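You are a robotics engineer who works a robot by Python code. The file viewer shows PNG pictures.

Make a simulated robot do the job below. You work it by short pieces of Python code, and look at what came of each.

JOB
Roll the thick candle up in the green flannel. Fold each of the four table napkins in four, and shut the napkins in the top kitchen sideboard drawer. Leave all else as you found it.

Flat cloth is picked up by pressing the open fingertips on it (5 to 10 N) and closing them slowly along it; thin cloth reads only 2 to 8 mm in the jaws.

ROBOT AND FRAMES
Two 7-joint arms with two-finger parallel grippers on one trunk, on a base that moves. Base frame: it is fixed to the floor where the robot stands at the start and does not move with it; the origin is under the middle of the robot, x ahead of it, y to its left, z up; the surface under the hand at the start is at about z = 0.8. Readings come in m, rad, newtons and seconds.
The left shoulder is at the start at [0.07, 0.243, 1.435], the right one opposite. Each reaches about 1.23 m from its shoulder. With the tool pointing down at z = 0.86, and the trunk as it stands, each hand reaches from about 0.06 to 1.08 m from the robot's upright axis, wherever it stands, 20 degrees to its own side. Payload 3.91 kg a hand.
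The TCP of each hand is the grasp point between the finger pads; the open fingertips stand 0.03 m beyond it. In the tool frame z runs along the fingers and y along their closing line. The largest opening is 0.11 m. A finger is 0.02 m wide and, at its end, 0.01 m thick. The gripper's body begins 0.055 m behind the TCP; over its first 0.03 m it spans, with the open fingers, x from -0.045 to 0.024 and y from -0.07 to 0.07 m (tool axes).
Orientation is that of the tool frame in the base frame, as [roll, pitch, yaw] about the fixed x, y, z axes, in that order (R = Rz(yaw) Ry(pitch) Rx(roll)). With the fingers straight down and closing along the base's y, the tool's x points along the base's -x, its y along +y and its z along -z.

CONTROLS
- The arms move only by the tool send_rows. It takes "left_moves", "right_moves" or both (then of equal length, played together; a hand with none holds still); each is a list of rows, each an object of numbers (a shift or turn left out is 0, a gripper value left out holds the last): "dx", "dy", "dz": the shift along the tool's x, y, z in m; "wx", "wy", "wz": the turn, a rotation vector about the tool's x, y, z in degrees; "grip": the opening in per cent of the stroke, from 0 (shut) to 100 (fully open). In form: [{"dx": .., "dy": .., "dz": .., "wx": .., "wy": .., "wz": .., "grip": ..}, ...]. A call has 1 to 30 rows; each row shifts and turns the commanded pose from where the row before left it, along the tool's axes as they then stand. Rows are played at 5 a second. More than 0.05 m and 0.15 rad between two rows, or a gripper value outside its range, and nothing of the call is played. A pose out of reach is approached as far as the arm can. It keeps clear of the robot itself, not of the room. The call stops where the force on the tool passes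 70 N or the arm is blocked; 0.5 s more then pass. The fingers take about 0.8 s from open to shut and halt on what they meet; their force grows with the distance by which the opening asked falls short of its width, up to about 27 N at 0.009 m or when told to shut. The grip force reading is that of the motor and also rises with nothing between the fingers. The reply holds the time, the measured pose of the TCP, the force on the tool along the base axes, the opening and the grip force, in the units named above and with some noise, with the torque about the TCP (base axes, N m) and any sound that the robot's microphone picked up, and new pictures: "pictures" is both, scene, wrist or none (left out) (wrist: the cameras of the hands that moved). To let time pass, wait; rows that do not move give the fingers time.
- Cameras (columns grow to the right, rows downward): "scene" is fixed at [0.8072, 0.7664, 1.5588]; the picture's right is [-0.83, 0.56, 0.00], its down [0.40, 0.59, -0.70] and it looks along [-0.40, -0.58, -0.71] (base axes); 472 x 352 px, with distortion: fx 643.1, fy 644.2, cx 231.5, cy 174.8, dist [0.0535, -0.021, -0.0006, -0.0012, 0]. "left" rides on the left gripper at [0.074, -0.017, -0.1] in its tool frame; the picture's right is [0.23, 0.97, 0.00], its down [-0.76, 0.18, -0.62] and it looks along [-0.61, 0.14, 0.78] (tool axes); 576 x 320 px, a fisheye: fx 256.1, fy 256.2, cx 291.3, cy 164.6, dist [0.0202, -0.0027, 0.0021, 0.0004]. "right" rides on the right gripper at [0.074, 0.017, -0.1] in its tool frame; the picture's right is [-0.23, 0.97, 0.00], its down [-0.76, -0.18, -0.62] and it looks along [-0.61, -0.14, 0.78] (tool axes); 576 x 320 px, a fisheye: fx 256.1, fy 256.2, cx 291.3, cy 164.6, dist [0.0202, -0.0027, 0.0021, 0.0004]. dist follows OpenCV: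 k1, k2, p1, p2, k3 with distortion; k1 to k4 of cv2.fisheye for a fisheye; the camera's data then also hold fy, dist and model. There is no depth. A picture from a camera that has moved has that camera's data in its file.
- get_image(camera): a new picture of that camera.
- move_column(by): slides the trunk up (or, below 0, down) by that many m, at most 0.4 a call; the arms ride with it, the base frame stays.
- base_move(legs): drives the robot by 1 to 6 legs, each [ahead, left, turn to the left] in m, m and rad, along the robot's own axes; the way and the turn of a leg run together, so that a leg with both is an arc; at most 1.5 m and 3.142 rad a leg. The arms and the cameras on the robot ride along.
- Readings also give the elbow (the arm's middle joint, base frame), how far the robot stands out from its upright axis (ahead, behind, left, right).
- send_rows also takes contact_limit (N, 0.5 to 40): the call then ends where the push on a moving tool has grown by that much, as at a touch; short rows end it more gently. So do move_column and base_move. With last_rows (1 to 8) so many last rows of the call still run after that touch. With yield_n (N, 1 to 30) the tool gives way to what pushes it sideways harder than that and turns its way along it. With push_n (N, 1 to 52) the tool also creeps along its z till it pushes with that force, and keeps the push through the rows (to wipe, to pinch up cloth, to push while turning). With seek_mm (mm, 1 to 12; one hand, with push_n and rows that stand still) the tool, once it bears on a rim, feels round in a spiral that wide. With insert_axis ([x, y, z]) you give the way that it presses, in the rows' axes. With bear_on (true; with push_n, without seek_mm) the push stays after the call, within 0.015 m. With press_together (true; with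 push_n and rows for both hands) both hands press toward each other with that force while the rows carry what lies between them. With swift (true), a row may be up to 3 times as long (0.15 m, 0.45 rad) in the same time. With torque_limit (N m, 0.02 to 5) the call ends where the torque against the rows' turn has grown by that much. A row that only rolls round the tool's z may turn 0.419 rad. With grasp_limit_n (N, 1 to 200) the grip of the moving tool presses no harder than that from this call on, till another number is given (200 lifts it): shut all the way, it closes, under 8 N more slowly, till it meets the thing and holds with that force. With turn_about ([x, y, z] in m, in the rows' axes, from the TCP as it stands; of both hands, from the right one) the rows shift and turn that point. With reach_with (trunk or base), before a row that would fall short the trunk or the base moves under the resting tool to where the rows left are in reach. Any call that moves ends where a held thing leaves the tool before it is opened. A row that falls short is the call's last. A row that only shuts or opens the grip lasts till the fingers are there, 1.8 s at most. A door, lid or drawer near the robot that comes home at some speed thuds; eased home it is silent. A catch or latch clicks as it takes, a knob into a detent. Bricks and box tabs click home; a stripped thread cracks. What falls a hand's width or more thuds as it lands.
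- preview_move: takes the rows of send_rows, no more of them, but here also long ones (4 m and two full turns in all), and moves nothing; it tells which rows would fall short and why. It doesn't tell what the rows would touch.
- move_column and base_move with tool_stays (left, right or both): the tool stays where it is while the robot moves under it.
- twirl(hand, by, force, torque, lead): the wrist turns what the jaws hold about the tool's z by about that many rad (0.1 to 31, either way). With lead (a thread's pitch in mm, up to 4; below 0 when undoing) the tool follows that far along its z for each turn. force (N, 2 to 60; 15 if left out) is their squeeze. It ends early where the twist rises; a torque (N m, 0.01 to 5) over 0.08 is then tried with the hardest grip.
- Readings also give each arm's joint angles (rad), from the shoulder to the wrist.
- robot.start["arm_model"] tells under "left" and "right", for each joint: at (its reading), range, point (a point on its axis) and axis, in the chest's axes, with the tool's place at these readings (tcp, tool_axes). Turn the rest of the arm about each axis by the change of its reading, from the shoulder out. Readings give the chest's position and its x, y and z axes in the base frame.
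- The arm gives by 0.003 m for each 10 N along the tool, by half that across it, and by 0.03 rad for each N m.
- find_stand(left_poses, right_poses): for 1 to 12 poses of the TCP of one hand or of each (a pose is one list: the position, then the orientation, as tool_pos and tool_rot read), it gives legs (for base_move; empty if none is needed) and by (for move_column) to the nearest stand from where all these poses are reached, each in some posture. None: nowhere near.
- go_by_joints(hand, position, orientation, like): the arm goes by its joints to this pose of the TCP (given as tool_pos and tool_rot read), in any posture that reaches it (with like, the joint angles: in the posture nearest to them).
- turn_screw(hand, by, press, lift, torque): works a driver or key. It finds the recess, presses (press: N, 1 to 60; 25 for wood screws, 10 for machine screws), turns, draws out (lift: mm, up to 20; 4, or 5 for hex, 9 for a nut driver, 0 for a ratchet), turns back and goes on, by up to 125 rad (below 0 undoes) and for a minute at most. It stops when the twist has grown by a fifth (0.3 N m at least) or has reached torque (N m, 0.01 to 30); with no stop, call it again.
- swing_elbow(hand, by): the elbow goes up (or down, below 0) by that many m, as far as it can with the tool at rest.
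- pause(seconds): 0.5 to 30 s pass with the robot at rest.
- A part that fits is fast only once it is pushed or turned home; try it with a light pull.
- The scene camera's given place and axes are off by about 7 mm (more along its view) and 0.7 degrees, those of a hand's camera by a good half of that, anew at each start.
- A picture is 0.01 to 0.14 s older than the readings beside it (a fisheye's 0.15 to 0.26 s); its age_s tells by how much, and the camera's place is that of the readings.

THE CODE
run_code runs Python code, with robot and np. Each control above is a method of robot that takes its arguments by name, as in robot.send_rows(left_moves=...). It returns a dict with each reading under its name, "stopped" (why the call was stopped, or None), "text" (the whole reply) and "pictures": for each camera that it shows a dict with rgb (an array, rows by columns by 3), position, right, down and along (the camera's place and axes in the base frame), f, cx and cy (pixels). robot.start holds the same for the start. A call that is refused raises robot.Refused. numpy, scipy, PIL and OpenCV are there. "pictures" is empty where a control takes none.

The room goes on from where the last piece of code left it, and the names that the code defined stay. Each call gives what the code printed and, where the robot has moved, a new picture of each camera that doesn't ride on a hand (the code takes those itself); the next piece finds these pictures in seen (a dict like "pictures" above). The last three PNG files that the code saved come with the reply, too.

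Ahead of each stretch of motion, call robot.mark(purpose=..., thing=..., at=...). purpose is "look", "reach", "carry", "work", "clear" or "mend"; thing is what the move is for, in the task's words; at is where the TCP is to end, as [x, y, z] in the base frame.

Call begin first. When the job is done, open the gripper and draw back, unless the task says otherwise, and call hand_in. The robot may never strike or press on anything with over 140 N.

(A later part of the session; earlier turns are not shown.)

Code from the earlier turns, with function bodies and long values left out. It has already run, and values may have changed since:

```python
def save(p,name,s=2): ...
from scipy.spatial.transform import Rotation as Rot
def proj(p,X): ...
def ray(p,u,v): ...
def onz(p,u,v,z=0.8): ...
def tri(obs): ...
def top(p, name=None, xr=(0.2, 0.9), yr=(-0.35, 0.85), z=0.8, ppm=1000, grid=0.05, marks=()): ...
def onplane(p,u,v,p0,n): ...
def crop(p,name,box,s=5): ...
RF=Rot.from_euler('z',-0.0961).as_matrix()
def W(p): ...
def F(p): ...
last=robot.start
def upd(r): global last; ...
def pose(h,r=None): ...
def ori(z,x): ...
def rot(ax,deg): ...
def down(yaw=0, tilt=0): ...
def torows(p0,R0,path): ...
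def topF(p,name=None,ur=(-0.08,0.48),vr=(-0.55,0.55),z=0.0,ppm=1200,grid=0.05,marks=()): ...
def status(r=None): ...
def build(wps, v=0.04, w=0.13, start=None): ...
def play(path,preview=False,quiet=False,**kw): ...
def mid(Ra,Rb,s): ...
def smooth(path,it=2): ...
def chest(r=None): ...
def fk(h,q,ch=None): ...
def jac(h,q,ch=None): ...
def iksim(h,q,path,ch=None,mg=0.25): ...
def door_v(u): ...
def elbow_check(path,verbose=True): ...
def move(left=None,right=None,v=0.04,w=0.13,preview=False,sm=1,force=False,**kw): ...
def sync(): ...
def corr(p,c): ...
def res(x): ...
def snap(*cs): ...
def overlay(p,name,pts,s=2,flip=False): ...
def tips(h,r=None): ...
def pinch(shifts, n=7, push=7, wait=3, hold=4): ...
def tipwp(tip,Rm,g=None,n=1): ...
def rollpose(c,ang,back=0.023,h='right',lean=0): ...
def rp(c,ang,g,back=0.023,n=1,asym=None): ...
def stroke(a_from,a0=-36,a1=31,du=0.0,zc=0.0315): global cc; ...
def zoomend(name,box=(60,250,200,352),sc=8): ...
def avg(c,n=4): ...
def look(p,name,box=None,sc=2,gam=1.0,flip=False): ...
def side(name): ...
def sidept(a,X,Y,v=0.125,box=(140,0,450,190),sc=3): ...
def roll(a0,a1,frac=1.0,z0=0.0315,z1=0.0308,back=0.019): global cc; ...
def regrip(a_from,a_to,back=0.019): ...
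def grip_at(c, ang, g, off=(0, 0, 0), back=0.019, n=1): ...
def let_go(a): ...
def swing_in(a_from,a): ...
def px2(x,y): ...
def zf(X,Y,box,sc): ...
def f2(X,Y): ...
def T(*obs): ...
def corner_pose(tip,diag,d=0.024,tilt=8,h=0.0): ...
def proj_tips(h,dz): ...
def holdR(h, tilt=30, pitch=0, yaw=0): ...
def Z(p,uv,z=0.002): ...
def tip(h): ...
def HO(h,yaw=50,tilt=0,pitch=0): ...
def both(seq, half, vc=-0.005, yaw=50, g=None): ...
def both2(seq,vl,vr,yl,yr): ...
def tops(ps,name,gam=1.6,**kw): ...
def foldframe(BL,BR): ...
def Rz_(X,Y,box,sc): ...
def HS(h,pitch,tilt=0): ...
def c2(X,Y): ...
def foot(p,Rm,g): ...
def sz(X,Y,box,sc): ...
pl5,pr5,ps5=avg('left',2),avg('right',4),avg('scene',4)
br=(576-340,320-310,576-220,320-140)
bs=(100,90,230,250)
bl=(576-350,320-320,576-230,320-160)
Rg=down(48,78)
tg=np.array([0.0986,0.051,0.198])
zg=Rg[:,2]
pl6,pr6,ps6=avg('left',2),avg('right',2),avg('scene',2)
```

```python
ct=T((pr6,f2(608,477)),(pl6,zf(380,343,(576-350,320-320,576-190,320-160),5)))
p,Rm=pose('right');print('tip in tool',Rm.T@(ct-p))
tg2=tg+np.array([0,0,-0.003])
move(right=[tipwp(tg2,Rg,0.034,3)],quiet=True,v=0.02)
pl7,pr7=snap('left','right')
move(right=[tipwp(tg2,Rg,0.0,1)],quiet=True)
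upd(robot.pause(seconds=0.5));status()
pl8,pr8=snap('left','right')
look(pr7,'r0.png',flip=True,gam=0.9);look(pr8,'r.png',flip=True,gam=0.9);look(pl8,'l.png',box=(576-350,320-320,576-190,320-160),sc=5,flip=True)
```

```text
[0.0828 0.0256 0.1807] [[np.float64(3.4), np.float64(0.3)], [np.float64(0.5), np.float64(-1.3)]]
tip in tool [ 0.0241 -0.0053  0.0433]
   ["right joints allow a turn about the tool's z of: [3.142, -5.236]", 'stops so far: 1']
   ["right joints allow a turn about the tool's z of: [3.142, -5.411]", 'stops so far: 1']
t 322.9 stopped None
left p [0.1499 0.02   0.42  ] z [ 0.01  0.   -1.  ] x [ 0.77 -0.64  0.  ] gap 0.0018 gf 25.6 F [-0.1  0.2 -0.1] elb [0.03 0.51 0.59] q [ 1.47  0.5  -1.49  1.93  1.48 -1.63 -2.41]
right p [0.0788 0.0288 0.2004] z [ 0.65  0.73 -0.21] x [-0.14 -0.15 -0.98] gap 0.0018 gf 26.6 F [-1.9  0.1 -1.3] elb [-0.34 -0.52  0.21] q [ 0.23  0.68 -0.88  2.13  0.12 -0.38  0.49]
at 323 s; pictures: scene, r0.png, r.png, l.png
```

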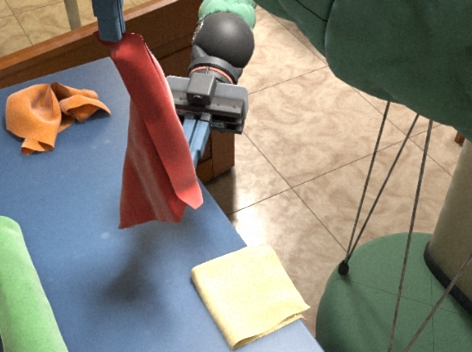

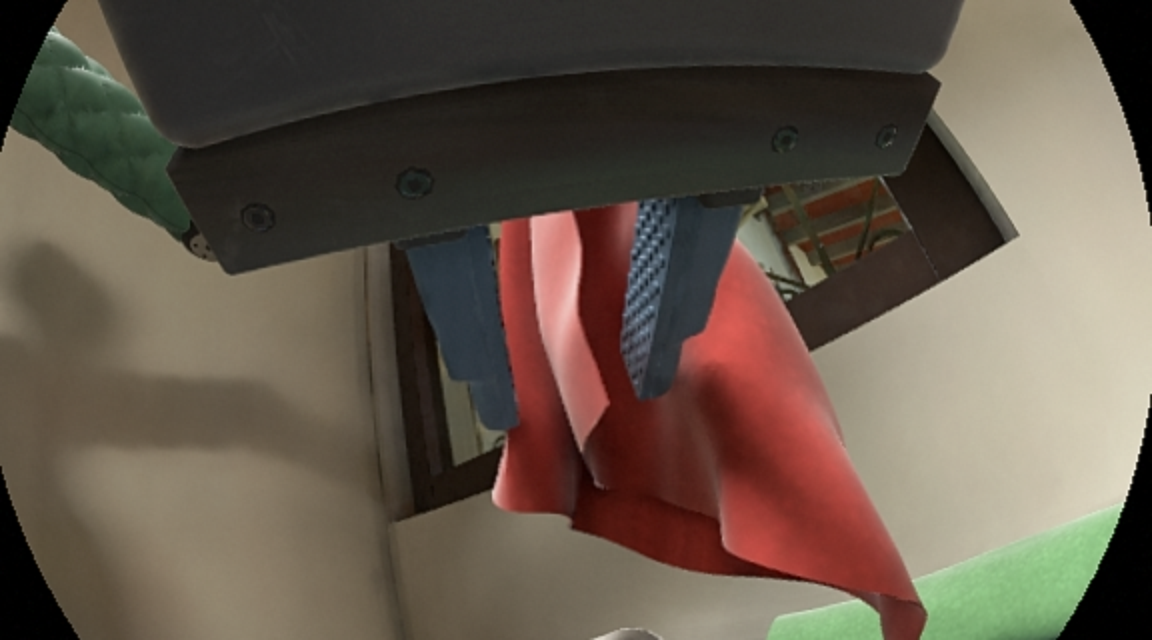

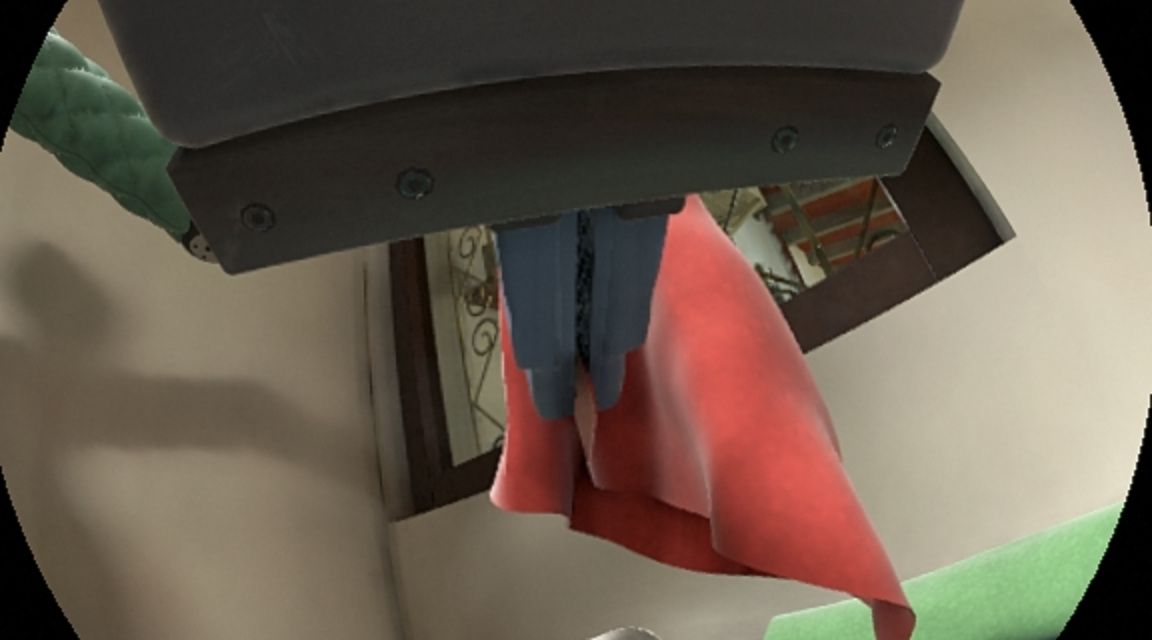

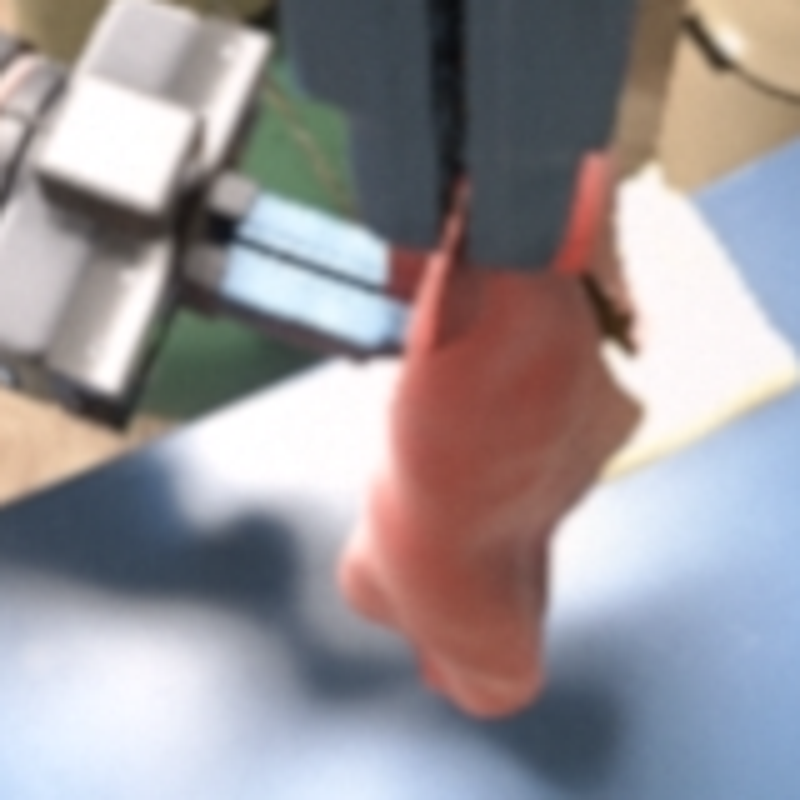

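```python
def HB(yaw,pitch): return rot([0,1,0],-pitch)@down(yaw,0)
from scipy.spatial.transform import Slerp
def sl(A,B,t): return Slerp([0,1],Rot.from_matrix([A,B]))(t).as_matrix()
R0=pose('right')[1];R1=HS('right',0)
L=[tipwp([0.10,0.03,0.375],HB(-190,5),None,5),tipwp([0.04,0.01,0.335],HB(-160,15),None,5),tipwp([-0.03,-0.005,0.275],HB(-135,25),None,6)]
Rr=[tipwp([0.05,-0.05,0.21],sl(R0,R1,0.33),None,5),tipwp([0.005,-0.15,0.24],sl(R0,R1,0.67),None,5),tipwp([-0.04,-0.20,0.26],R1,None,6)]
move(left=L,right=Rr,preview=True)
```

```text
left elbow clearance 0.32 at [0.02 0.53 0.57] end [0.02 0.48 0.47] minz 0.47 q_end [ 1.24  0.44 -1.67  2.36  0.77 -1.76 -0.48] least margin j4 0.16
   right elbow clearance 0.07 at [-0.24 -0.69  0.5 ] end [-0.2  -0.67  0.51] minz 0.25 q_end [ 1.12  1.1  -1.46  2.4   1.22 -1.53 -0.27] least margin j4 0.11
16 rows: every row is in reach
at 323 s; pictures: scene
```

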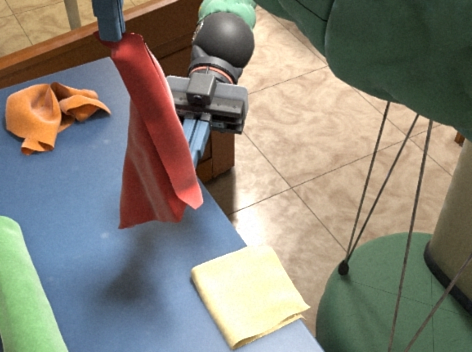

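```python
def plan(dv,zend,vend,pr_):
    R1=HS('right',pr_)
    L=[tipwp([0.085,0.06,0.375],HB(-190,5),None,5),tipwp([0.0,0.08+dv,0.31],HB(-160,15),None,5),tipwp([-0.05,0.07+dv,0.21],HB(-140,25),None,5),tipwp([-0.05,vend+0.195,zend+0.01],HB(-135,30),None,4)]
    Rr=[tipwp([0.035,-0.01,0.205],sl(R0,R1,0.25),None,5),tipwp([-0.025,-0.06+dv,0.185],sl(R0,R1,0.55),None,5),tipwp([-0.055,-0.115+dv,0.16],sl(R0,R1,0.9),None,5),tipwp([-0.055,vend,zend],R1,None,4)]
    return L,Rr
for a_ in [(0,0.12,-0.2,0),(0,0.12,-0.2,15),(0.02,0.10,-0.19,10)]:
    L,Rr=plan(*a_);print(a_);move(left=L,right=Rr,preview=True)
```

```text
(0, 0.12, -0.2, 0)
   left elbow clearance 0.27 at [-0.02  0.58  0.52] end [-0.04  0.48  0.35] minz 0.35 q_end [ 0.99  0.45 -1.79  2.25  0.36 -1.7  -0.53] least margin j4 0.10
   right elbow clearance 0.09 at [-0.22 -0.66  0.44] end [-0.22 -0.66  0.44] minz 0.24 q_end [ 0.89  1.06 -1.51  2.29  0.96 -1.4  -0.29] least margin j4 0.14
19 rows: every row is in reach
(0, 0.12, -0.2, 15)
   left elbow clearance 0.27 at [-0.02  0.58  0.52] end [-0.04  0.48  0.35] minz 0.35 q_end [ 0.99  0.45 -1.79  2.25  0.36 -1.7  -0.53] least margin j4 0.10
   right elbow clearance 0.09 at [-0.27 -0.67  0.42] end [-0.27 -0.67  0.42] minz 0.23 q_end [ 0.72  1.09 -1.41  2.38  0.6  -1.38 -0.22] least margin j4 0.09
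19 rows: every row is in reach
(0.02, 0.1, -0.19, 10)
   left elbow clearance 0.25 at [-0.04  0.6   0.5 ] end [-0.06  0.49  0.34] minz 0.34 q_end [ 0.96  0.47 -1.79  2.23  0.32 -1.67 -0.54] least margin j4 0.08
   right elbow clearance 0.10 at [-0.25 -0.66  0.41] end [-0.25 -0.66  0.41] minz 0.23 q_end [ 0.76  1.05 -1.46  2.32  0.69 -1.38 -0.23] least margin j4 0.11
19 rows: every row is in reach
at 323 s; pictures: scene
```

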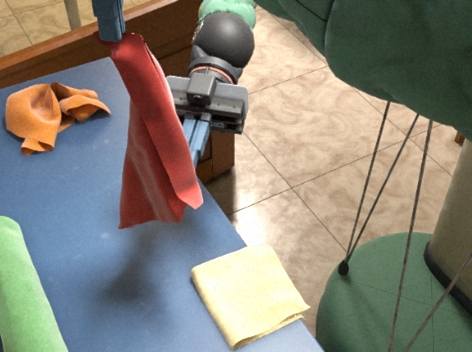

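```python
print('start origin in F',F(np.array([0,0,0.8])), 'RF',RF.round(3))
print(last['text'])
def simshift(left,right,du,dv=0,dz=0):
    wps={h:x for h,x in (('left',left),('right',right)) if x}
    path=smooth(build(wps,0.04,0.13),1)
    sh=np.array([du,dv,dz])
    for h in path:
        n=len(path[h])
        pp=[(p-sh*min(1,(i+1)/5),R,g) for i,(p,R,g) in enumerate(path[h])]
        o=iksim(h,last[h+'_joint angles'],pp);E=np.array([e for q,e in o])+sh;Q=np.array([q for q,e in o])
        cl=(E[:,1]-door_v(E[:,0])) if h=='right' else (0.85-E[:,1]);i=cl.argmin()
        print('  ',h,'clear %.2f'%cl[i],E[i].round(2),'end',E[-1].round(2),Q[-1].round(2))
L,Rr=plan(0,0.12,-0.2,0)
for s in [(-0.08,0,0),(-0.12,0,0),(-0.1,0,0.08),(-0.1,0.04,0),(0,0,0.1)]:
    print(s);simshift(L,Rr,*s)
```

```text
start origin in F [-0.4253 -0.2675  0.    ] RF [[ 0.995  0.096  0.   ]
 [-0.096  0.995 -0.   ]
 [-0.     0.     1.   ]]
t: 322.9
left_tool_pos: [0.6001, 0.231, 1.22]
left_tool_rot: [-3.136, -0.005, -0.791]
left_wrist_force: [-0.1, 0.2, -0.1]
left_mean force: [-0.12, 0.11, -0.1]
left_moment: [-0.02, -0.01, 0.04]
left_finger_gap: 0.0018
left_grip_force: 25.6
left_joint angles: [1.473, 0.497, -1.494, 1.934, 1.485, -1.627, -2.407]
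left_elbow: [0.527, 0.73, 1.389]
right_tool_pos: [0.5302, 0.2466, 1.0004]
right_tool_rot: [3.135, 1.36, -2.407]
right_wrist_force: [-1.9, 0.3, -1.3]
right_mean force: [-1.89, 0.38, -1.24]
right_moment: [0.1, -0.2, -0.22]
right_finger_gap: 0.0018
right_grip_force: 26.6
right_joint angles: [0.229, 0.682, -0.878, 2.129, 0.122, -0.375, 0.489]
right_elbow: [0.064, -0.26, 1.014]
trunk travel left (down, up): [-0.879, 0.061]
robot x, y, heading: [-0.0776, 0.3177, -0.096]
stands out: [0.77, 0.27, 0.54, 0.66]
chest position: [-0.0634, 0.3144, 1.4337]
chest axes: [[0.9955, -0.094, -0.0082], [0.094, 0.9956, 0.001], [0.0081, -0.0017, 1.0]]
stops so far: 1
(-0.08, 0, 0)
   left clear 0.27 [-0.11  0.58  0.51] end [-0.12  0.49  0.37] [ 1.02  0.47 -1.71  2.14  0.42 -1.6  -0.63]
   right clear 0.12 [-0.25 -0.64  0.47] end [-0.25 -0.64  0.47] [ 1.08  0.99 -1.63  2.14  1.07 -1.33 -0.35]
(-0.12, 0, 0)
   left clear 0.28 [-0.14  0.57  0.51] end [-0.15  0.49  0.38] [ 1.03  0.47 -1.68  2.07  0.46 -1.55 -0.68]
   right clear 0.13 [-0.27 -0.63  0.49] end [-0.27 -0.63  0.49] [ 1.17  0.96 -1.7   2.06  1.13 -1.29 -0.39]
(-0.1, 0, 0.08)
   left clear 0.28 [-0.14  0.57  0.54] end [-0.17  0.49  0.4 ] [ 0.91  0.46 -1.69  1.99  0.32 -1.49 -0.69]
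   right clear 0.14 [-0.24 -0.62  0.55] end [-0.24 -0.62  0.55] [ 1.11  0.92 -1.79  2.    1.04 -1.18 -0.35]
(-0.1, 0.04, 0)
   left clear 0.27 [-0.1   0.58  0.51] end [-0.12  0.49  0.37] [ 1.05  0.39 -1.71  2.06  0.46 -1.59 -0.63]
   right clear 0.15 [-0.28 -0.62  0.5 ] end [-0.28 -0.62  0.5 ] [ 1.16  1.04 -1.7   2.1   1.12 -1.27 -0.43]
(0, 0, 0.1)
   left clear 0.27 [-0.05  0.58  0.55] end [-0.1   0.49  0.39] [ 0.82  0.46 -1.77  2.1   0.2  -1.59 -0.6 ]
   right clear 0.11 [-0.22 -0.64  0.51] end [-0.22 -0.64  0.51] [ 0.85  1.   -1.63  2.15  0.85 -1.26 -0.29]
at 323 s; pictures: none, as the robot has not moved
```

```python
for q in [(268,292),(355,275),(70,228),(75,328),(660,262)]:
    print(q,Z(pl5,f2(*q),-0.8).round(2))
print('bin',Z(pl5,f2(705,320),-0.45).round(2))
look(pl5,'l.png',box=(576-400,320-260,576,320-20),sc=3,flip=True)
```

```text
(268, 292) [-1.3  -0.52 -0.8 ]
(355, 275) [-1.21 -0.17 -0.8 ]
(70, 228) [-2.56 -1.88 -0.8 ]
(75, 328) [-1.61 -1.58 -0.8 ]
(660, 262) [-0.76  0.86 -0.8 ]
bin [-0.29  0.62 -0.45]
at 323 s; pictures: l.png
```

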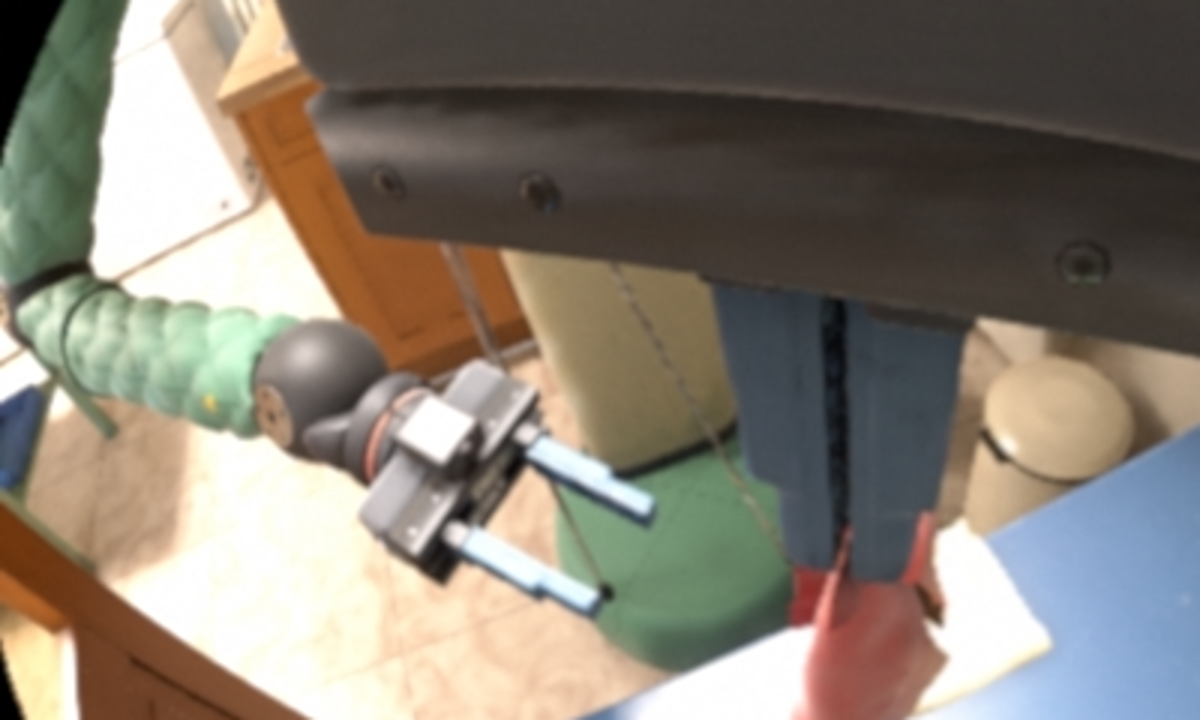

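```python
robot.mark(purpose='carry',thing='red table napkin',at=list(W([-0.055,-0.2,0.15])))
r=upd(robot.base_move(legs=[[-0.10,0.02,0.0]]));sync();status()
print([l for l in r['text'].split('\n') if l.startswith(('robot x','chest pos'))])
R0=pose('right')[1]
def plan(zend,vend,pr_):
    R1=HS('right',pr_)
    L=[tipwp([0.01,0.06,0.365],HB(-190,5),None,5),tipwp([-0.04,0.075,0.30],HB(-160,15),None,5),tipwp([-0.05,0.065,0.21],HB(-140,25),None,5),tipwp([-0.05,vend+0.195,zend+0.01],HB(-135,30),None,4)]
    Rr=[tipwp([-0.035,0.0,0.19],sl(R0,R1,0.25),None,5),tipwp([-0.055,-0.06,0.17],sl(R0,R1,0.55),None,5),tipwp([-0.06,-0.12,0.155],sl(R0,R1,0.9),None,5),tipwp([-0.06,vend,zend],R1,None,4)]
    return L,Rr
L,Rr=plan(0.12,-0.195,5);move(left=L,right=Rr,preview=True)
```

```text
t 324.7 stopped None
left p [0.0451 0.0392 0.4218] z [ 0.  0. -1.] x [ 0.76 -0.65  0.  ] gap 0.0018 gf 25.6 F [-0.   0.2 -0.8] elb [-0.07  0.53  0.59] q [ 1.47  0.49 -1.49  1.93  1.49 -1.63 -2.42]
right p [-0.0257  0.0486  0.2017] z [ 0.66  0.73 -0.21] x [-0.14 -0.15 -0.98] gap 0.0018 gf 27.0 F [-1.6  0.5 -1.1] elb [-0.44 -0.5   0.21] q [ 0.23  0.68 -0.88  2.13  0.12 -0.37  0.49]
['robot x, y, heading: [-0.1756, 0.3478, -0.095]', 'chest position: [-0.1669, 0.3452, 1.4338]']
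   left elbow clearance 0.28 at [-0.11  0.57  0.52] end [-0.13  0.5   0.38] minz 0.38 q_end [ 1.04  0.44 -1.7   2.08  0.45 -1.57 -0.65] least margin j4 0.29
   right elbow clearance 0.14 at [-0.3  -0.63  0.47] end [-0.3  -0.63  0.47] minz 0.24 q_end [ 1.01  1.02 -1.56  2.14  0.99 -1.32 -0.38] least margin j4 0.28
19 rows: every row is in reach
at 325 s; pictures: scene
```

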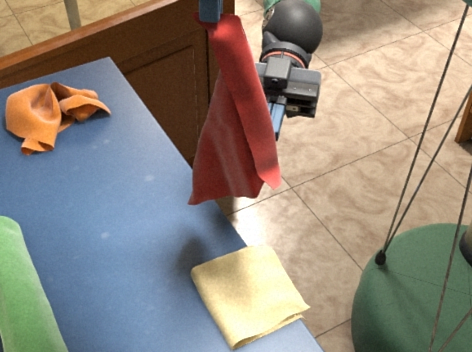

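```python
R1=HS('right',5)
L=[tipwp([-0.01,0.04,0.37],HB(-190,5),None,5),tipwp([-0.06,0.04,0.31],HB(-160,15),None,5),tipwp([-0.06,0.025,0.225],HB(-140,25),None,5),tipwp([-0.05,0.0,0.16],HB(-135,30),None,4)]
Rr=[tipwp([-0.05,-0.015,0.195],sl(R0,R1,0.25),None,5),tipwp([-0.075,-0.09,0.175],sl(R0,R1,0.55),None,5),tipwp([-0.07,-0.155,0.16],sl(R0,R1,0.9),None,5),tipwp([-0.06,-0.195,0.145],R1,None,4)]
move(left=L,right=Rr,preview=True)
move(left=L,right=Rr)
upd(robot.pause(seconds=0.5))
pl9,pr9,ps9=avg('left',2),avg('right',2),avg('scene',2)
look(pr9,'r.png',flip=True,gam=0.9);look(ps9,'s.png',gam=0.8);look(pl9,'l.png',flip=True)
```

```text
left elbow clearance 0.31 at [-0.09  0.54  0.54] end [-0.12  0.5   0.4 ] minz 0.40 q_end [ 1.09  0.44 -1.71  2.11  0.51 -1.59 -0.63] least margin j4 0.29
   right elbow clearance 0.13 at [-0.34 -0.65  0.45] end [-0.3  -0.63  0.47] minz 0.24 q_end [ 1.02  1.03 -1.51  2.16  1.01 -1.36 -0.38] least margin j4 0.24
19 rows: every row is in reach
   ["left joints allow a turn about the tool's z of: [3.142, -4.189]", "right joints allow a turn about the tool's z of: [4.014, -2.967]", 'stops so far: 1']
t 332.8 stopped None
left p [-0.0633 -0.0002  0.1845] z [ 0.5   0.   -0.87] x [0.61 0.71 0.36] gap 0.0018 gf 25.8 F [ 0.1  0.6 -0.1] elb [-0.12  0.5   0.39] q [ 1.08  0.44 -1.7   2.13  0.49 -1.62 -0.62]
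right p [-0.0605 -0.196   0.1739] z [ 0.09 -0.   -1.  ] x [-0. -1.  0.] gap 0.0018 gf 26.9 F [0.2 0.5 0.1] elb [-0.31 -0.63  0.47] q [ 0.99  1.04 -1.48  2.19  1.   -1.37 -0.38]
at 335 s; pictures: scene, r.png, s.png, l.png
```

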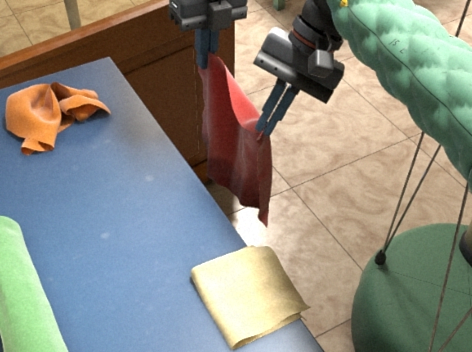

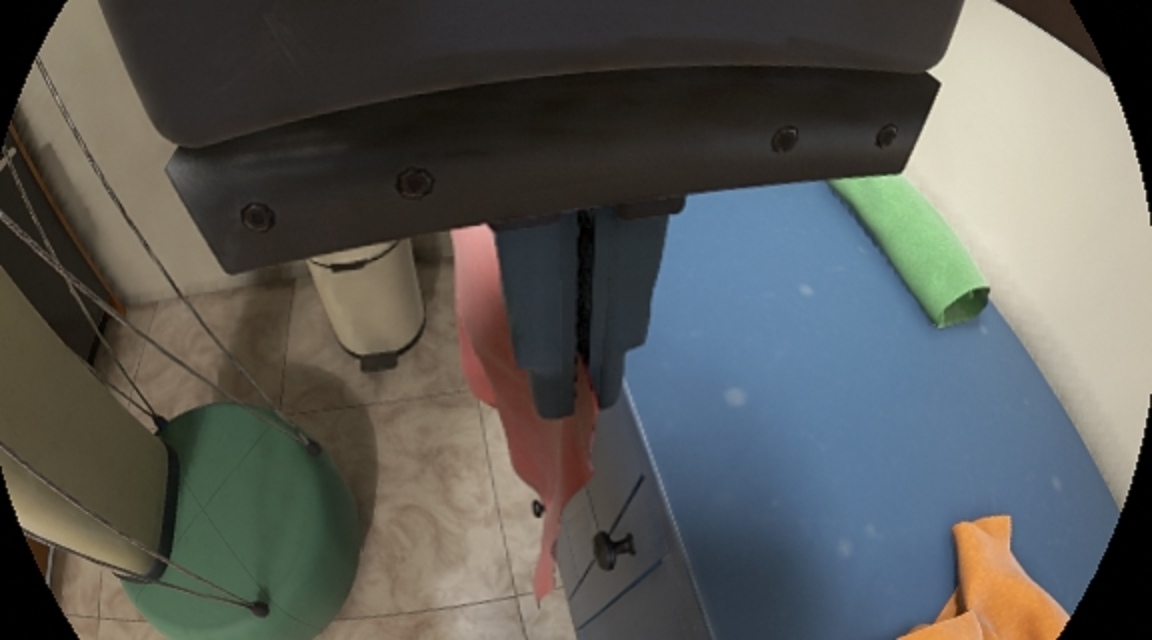

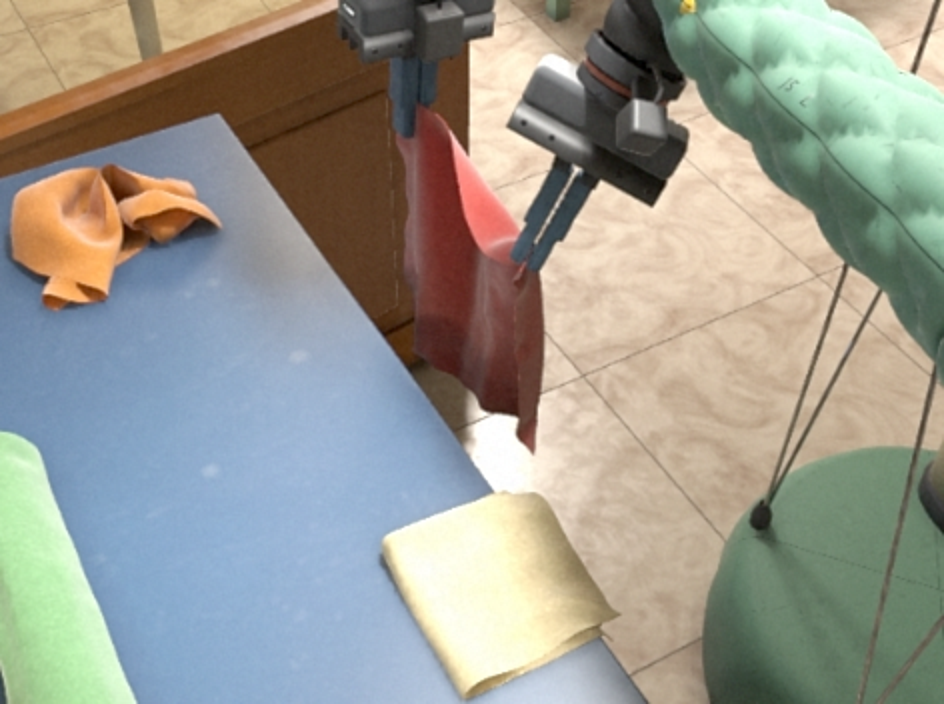

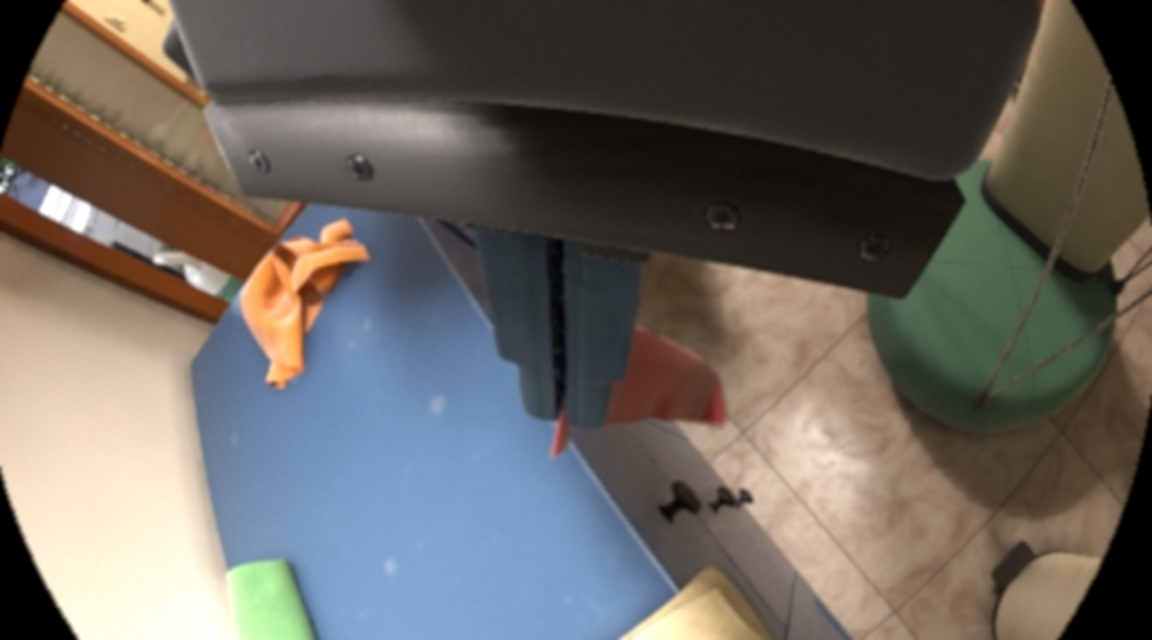

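```python
robot.mark(purpose='work',thing='red table napkin',at=list(W([-0.06,0.02,0.17])))
move(left=[tipwp([-0.052,0.018,0.15],HB(-135,35),None,5)],right=[tipwp([-0.055,-0.205,0.14],HS('right',5),None,5)],contact_limit=2,sm=0)
sync();print(tip('left'),tip('right'),np.linalg.norm(tip('left')-tip('right')))
pl9,pr9,ps9=snap('left','right','scene')
look(pr9,'r.png',flip=True,gam=0.9);look(ps9,'s.png',box=(150,0,350,260),sc=4,gam=0.7);look(pl9,'l.png',flip=True)
```

```text
STOPPED stopped in row 5 (right hand): the force on the tool changed by as much as was asked; the commanded pose now lies on the row's line, as far along as the tool got
   ["left joints allow a turn about the tool's z of: [3.142, -4.363]", "right joints allow a turn about the tool's z of: [4.014, -2.618]", 'stops so far: 1', "stopped in row 5 (right hand): the force on the tool changed by as much as was asked; the commanded pose now lies on the row's line, as far along as the tool got"]
t 337.0 stopped stopped in row 5 (right hand): the force on the tool changed by as much as was asked; the commanded pose now lies on the row's line, as far along as the tool got
left p [-0.069   0.0156  0.1761] z [ 0.57 -0.01 -0.82] x [0.59 0.71 0.4 ] gap 0.0018 gf 25.7 F [-0.1 -1.5  0.3] elb [-0.13  0.51  0.39] q [ 1.07  0.47 -1.74  2.16  0.38 -1.61 -0.6 ]
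right p [-0.0579 -0.2039  0.1706] z [ 0.09 -0.   -1.  ] x [-0. -1.  0.] gap 0.0018 gf 26.8 F [0.  2.8 0. ] elb [-0.31 -0.63  0.47] q [ 0.98  1.05 -1.48  2.18  1.   -1.36 -0.4 ]
[-0.052   0.0154  0.1514] [-0.0553 -0.204   0.1407] 0.2196924255917247
at 337 s; pictures: scene, r.png, s.png, l.png
```

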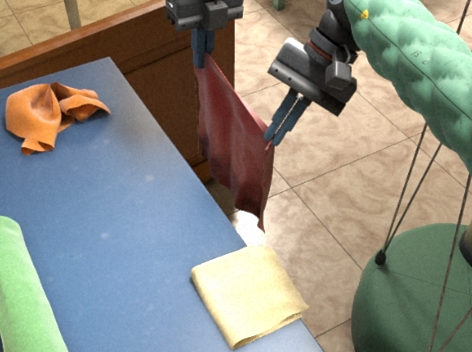

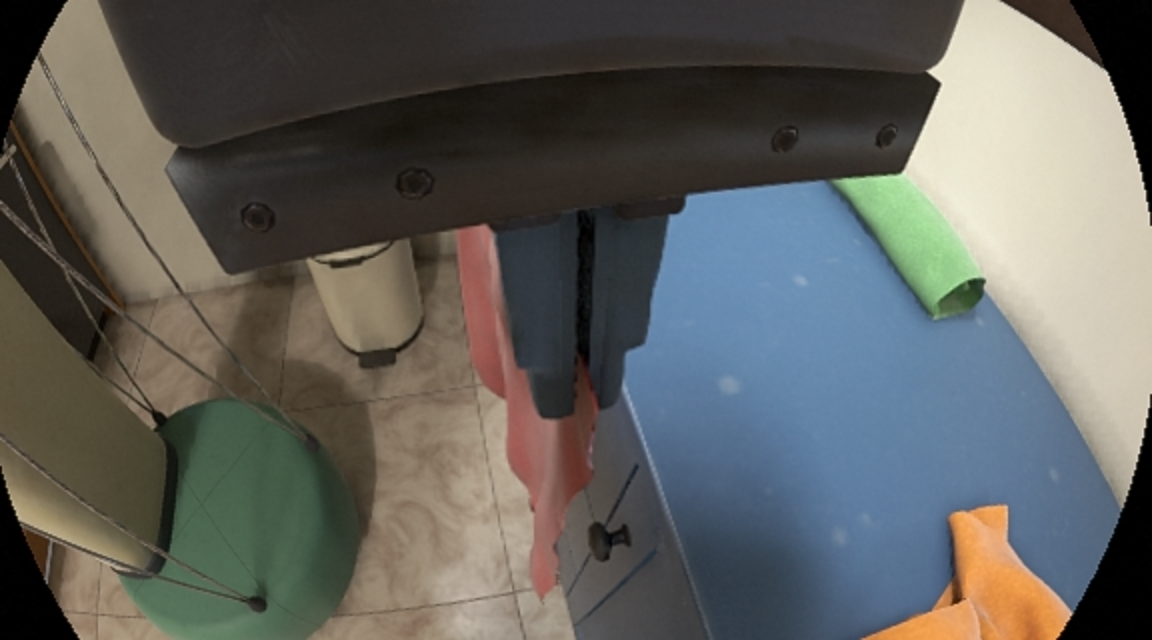

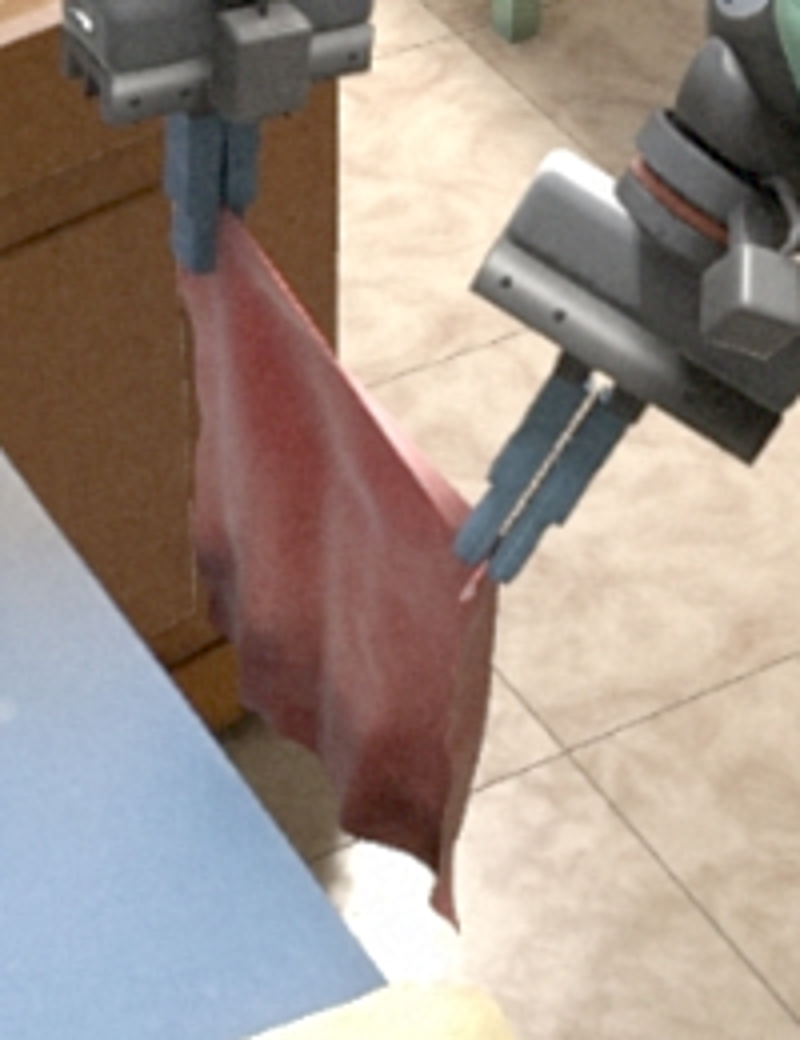

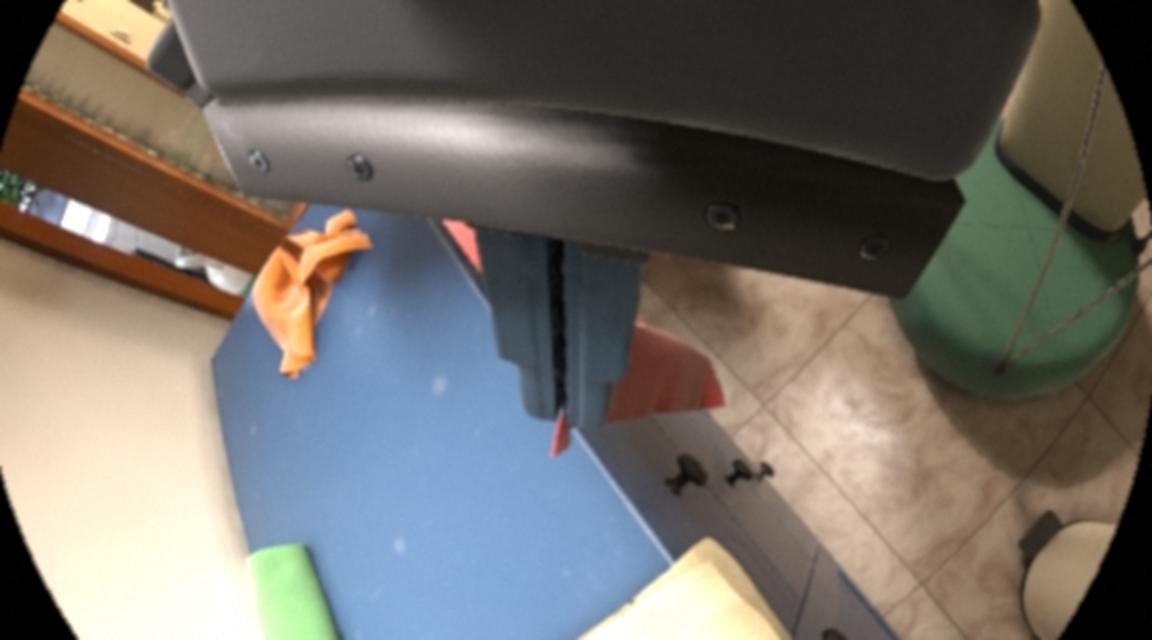

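```python
vl,vr=0.022,-0.194
seq=[(-0.04,0.075,-155,25,-5,3),(-0.01,0.04,-160,22,-15,2),(0.05,0.03,-160,20,-22,3),(0.12,0.03,-160,20,-25,3),(0.17,0.032,-160,20,-25,3)]
L=[tipwp([u+0.004,vl,z],HB(y,pl_),None,n) for u,z,y,pl_,pr_,n in seq];Rr=[tipwp([u,vr,z],HS('right',pr_),None,n) for u,z,y,pl_,pr_,n in seq]
move(left=L,right=Rr,preview=True)
```

```text
left elbow clearance 0.34 at [-0.12  0.51  0.4 ] end [-0.08  0.45  0.43] minz 0.40 q_end [ 1.19  0.35 -1.8   1.49  0.85 -1.11 -1.39] least margin j4 0.41
   right elbow clearance 0.14 at [-0.29 -0.63  0.45] end [-0.14 -0.44  0.4 ] minz 0.40 q_end [ 1.07  0.55 -1.48  1.14  1.49 -1.6  -0.98] least margin j6 0.41
14 rows: every row is in reach
at 337 s; pictures: scene
```

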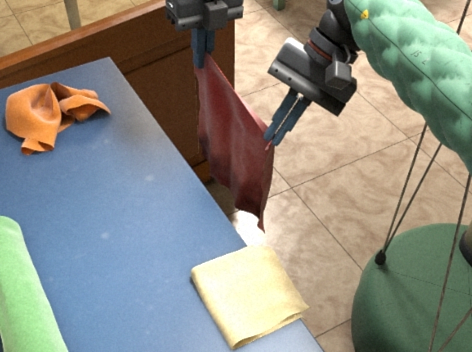

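```python
robot.mark(purpose='work',thing='red table napkin',at=list(W([0.17,-0.085,0.06])))
move(left=L,right=Rr)
pl9,pr9,ps9=avg('left',2),avg('right',2),avg('scene',2)
look(pr9,'r.png',flip=True,gam=0.9);look(ps9,'s.png',gam=0.8);look(pl9,'l.png',flip=True)
```

```text
off right [-0.0004  0.003  -0.0012] 0.01
   ["left joints allow a turn about the tool's z of: [1.92, -5.236]", "right joints allow a turn about the tool's z of: [4.014, -1.92]", 'stops so far: 1']
t 340.5 stopped None
left p [0.1638 0.0225 0.0582] z [ 0.34  0.   -0.94] x [0.88 0.35 0.32] gap 0.0018 gf 26.0 F [ 0.4 -3.7  0.5] elb [-0.08  0.46  0.43] q [ 1.18  0.35 -1.78  1.52  0.83 -1.14 -1.38]
right p [ 0.1823 -0.191   0.058 ] z [-0.42  0.01 -0.91] x [ 0.   -1.   -0.01] gap 0.0018 gf 26.9 F [-0.3  4.8 -0.5] elb [-0.15 -0.45  0.41] q [ 1.07  0.58 -1.47  1.19  1.49 -1.59 -0.96]
at 342 s; pictures: scene, r.png, s.png, l.png
```

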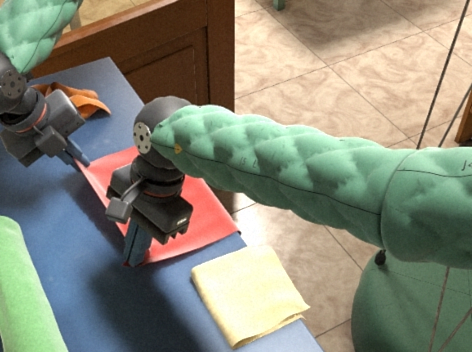

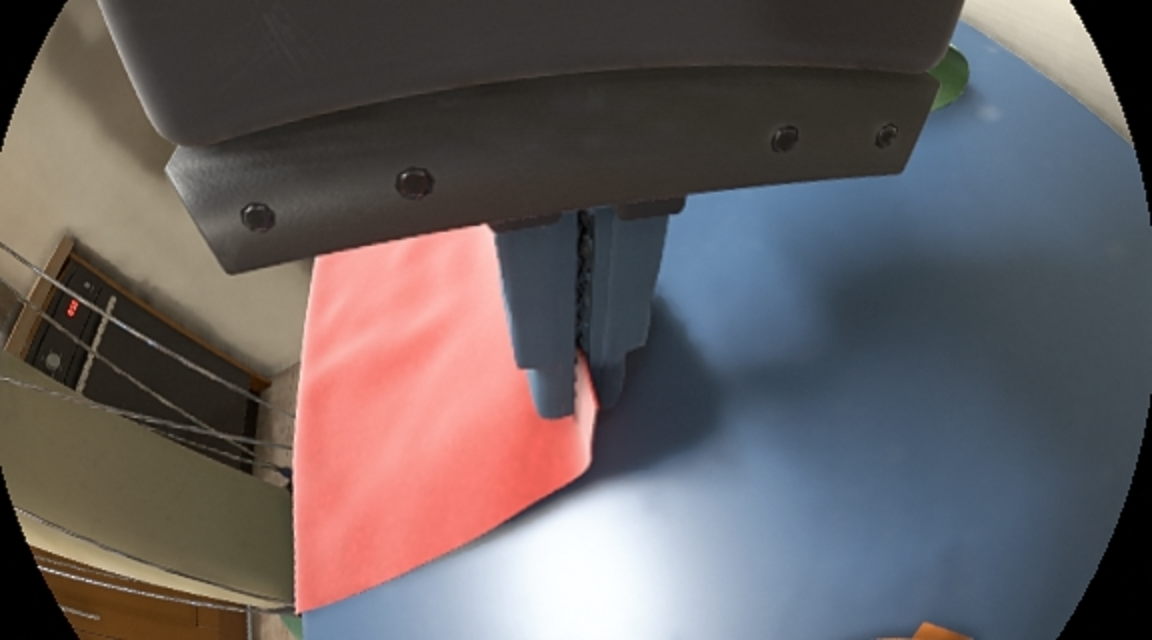

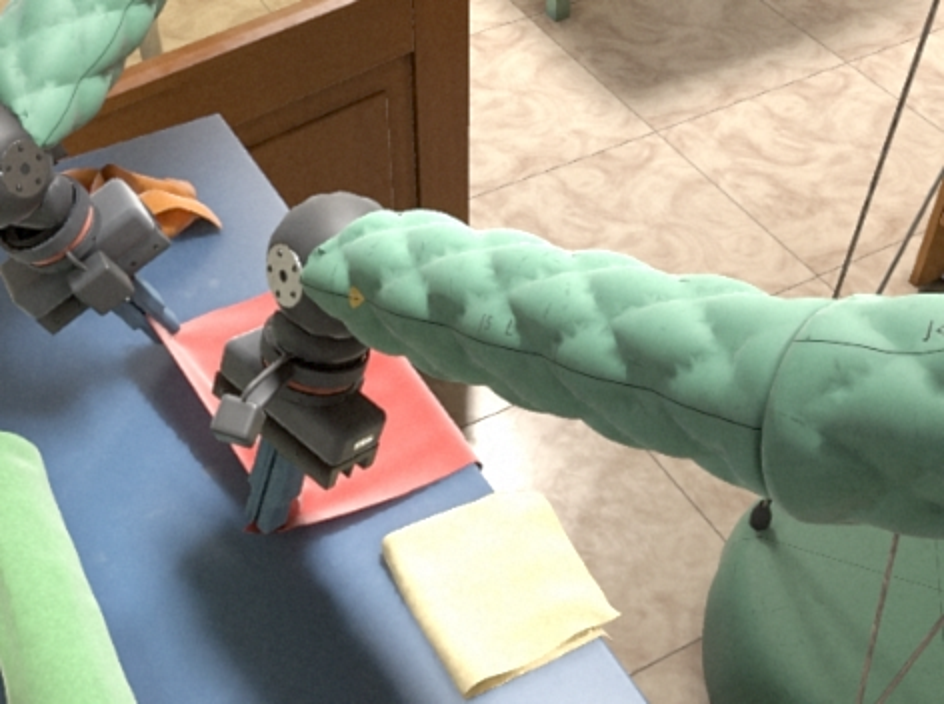

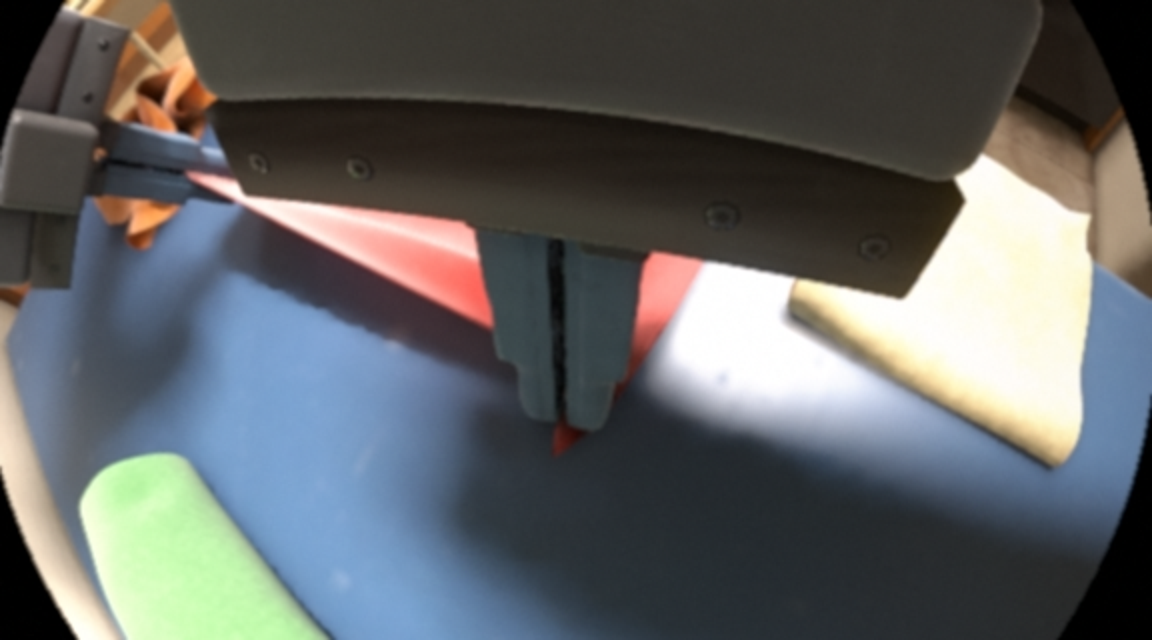

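```python
ps9=avg('scene',5)
tops([ps9,pr9],'t.png',gam=1.2,ur=(-0.06,0.26),vr=(-0.28,0.1),ppm=1800,grid=0.05,z=0.002)
look(ps9,'s.png',box=(120,190,270,290),sc=7)
```

```text
at 342 s; pictures: t.png, s.png
```

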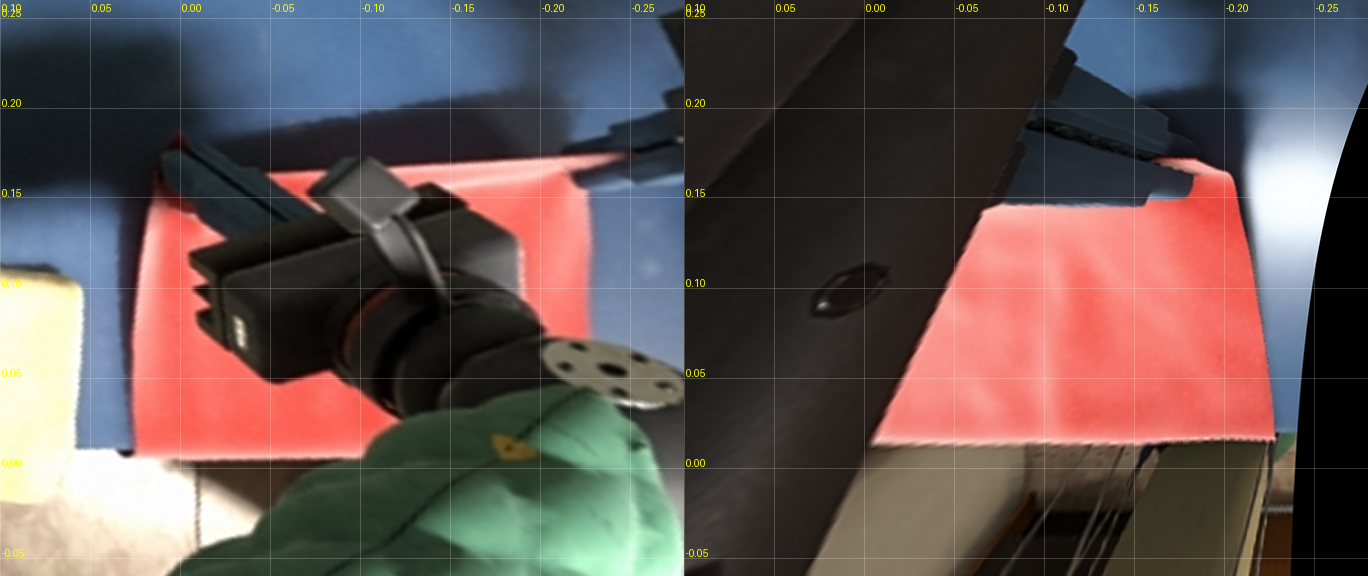

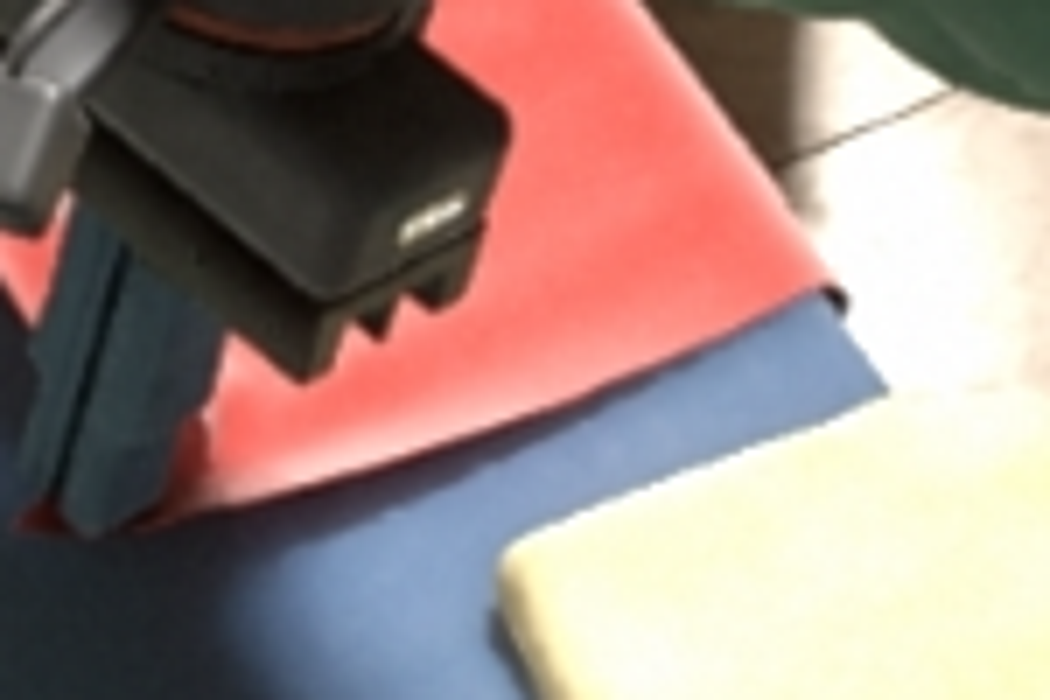

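```python
vl,vr=0.019,-0.192
move(left=[tipwp([0.224,vl,0.034],HB(-160,22),None,4)],right=[tipwp([0.218,vr,0.034],HS('right',-22),None,4)])
pl9,pr9,ps9=avg('left',2),avg('right',3),avg('scene',4)
tops([ps9,pr9],'t.png',gam=1.2,ur=(-0.06,0.26),vr=(-0.28,0.1),ppm=1800,grid=0.05,z=0.002)
look(ps9,'s.png',box=(100,110,290,280),sc=6);look(pr9,'r.png',flip=True)
```

```text
["left joints allow a turn about the tool's z of: [1.92, -5.411]", "right joints allow a turn about the tool's z of: [4.014, -1.92]", 'stops so far: 1']
t 343.2 stopped None
left p [0.2127 0.0198 0.0619] z [ 0.37  0.   -0.93] x [0.87 0.34 0.35] gap 0.0018 gf 25.9 F [ 0.6 -2.9  0.6] elb [-0.08  0.44  0.44] q [ 1.2   0.32 -1.78  1.41  0.84 -1.09 -1.44]
right p [ 0.2295 -0.1929  0.062 ] z [-0.38 -0.01 -0.93] x [ 0. -1.  0.] gap 0.0018 gf 27.3 F [ 0.1  4.  -0.2] elb [-0.13 -0.42  0.42] q [ 1.1   0.52 -1.48  1.07  1.47 -1.57 -1.03]
at 343 s; pictures: scene, t.png, s.png, r.png
```

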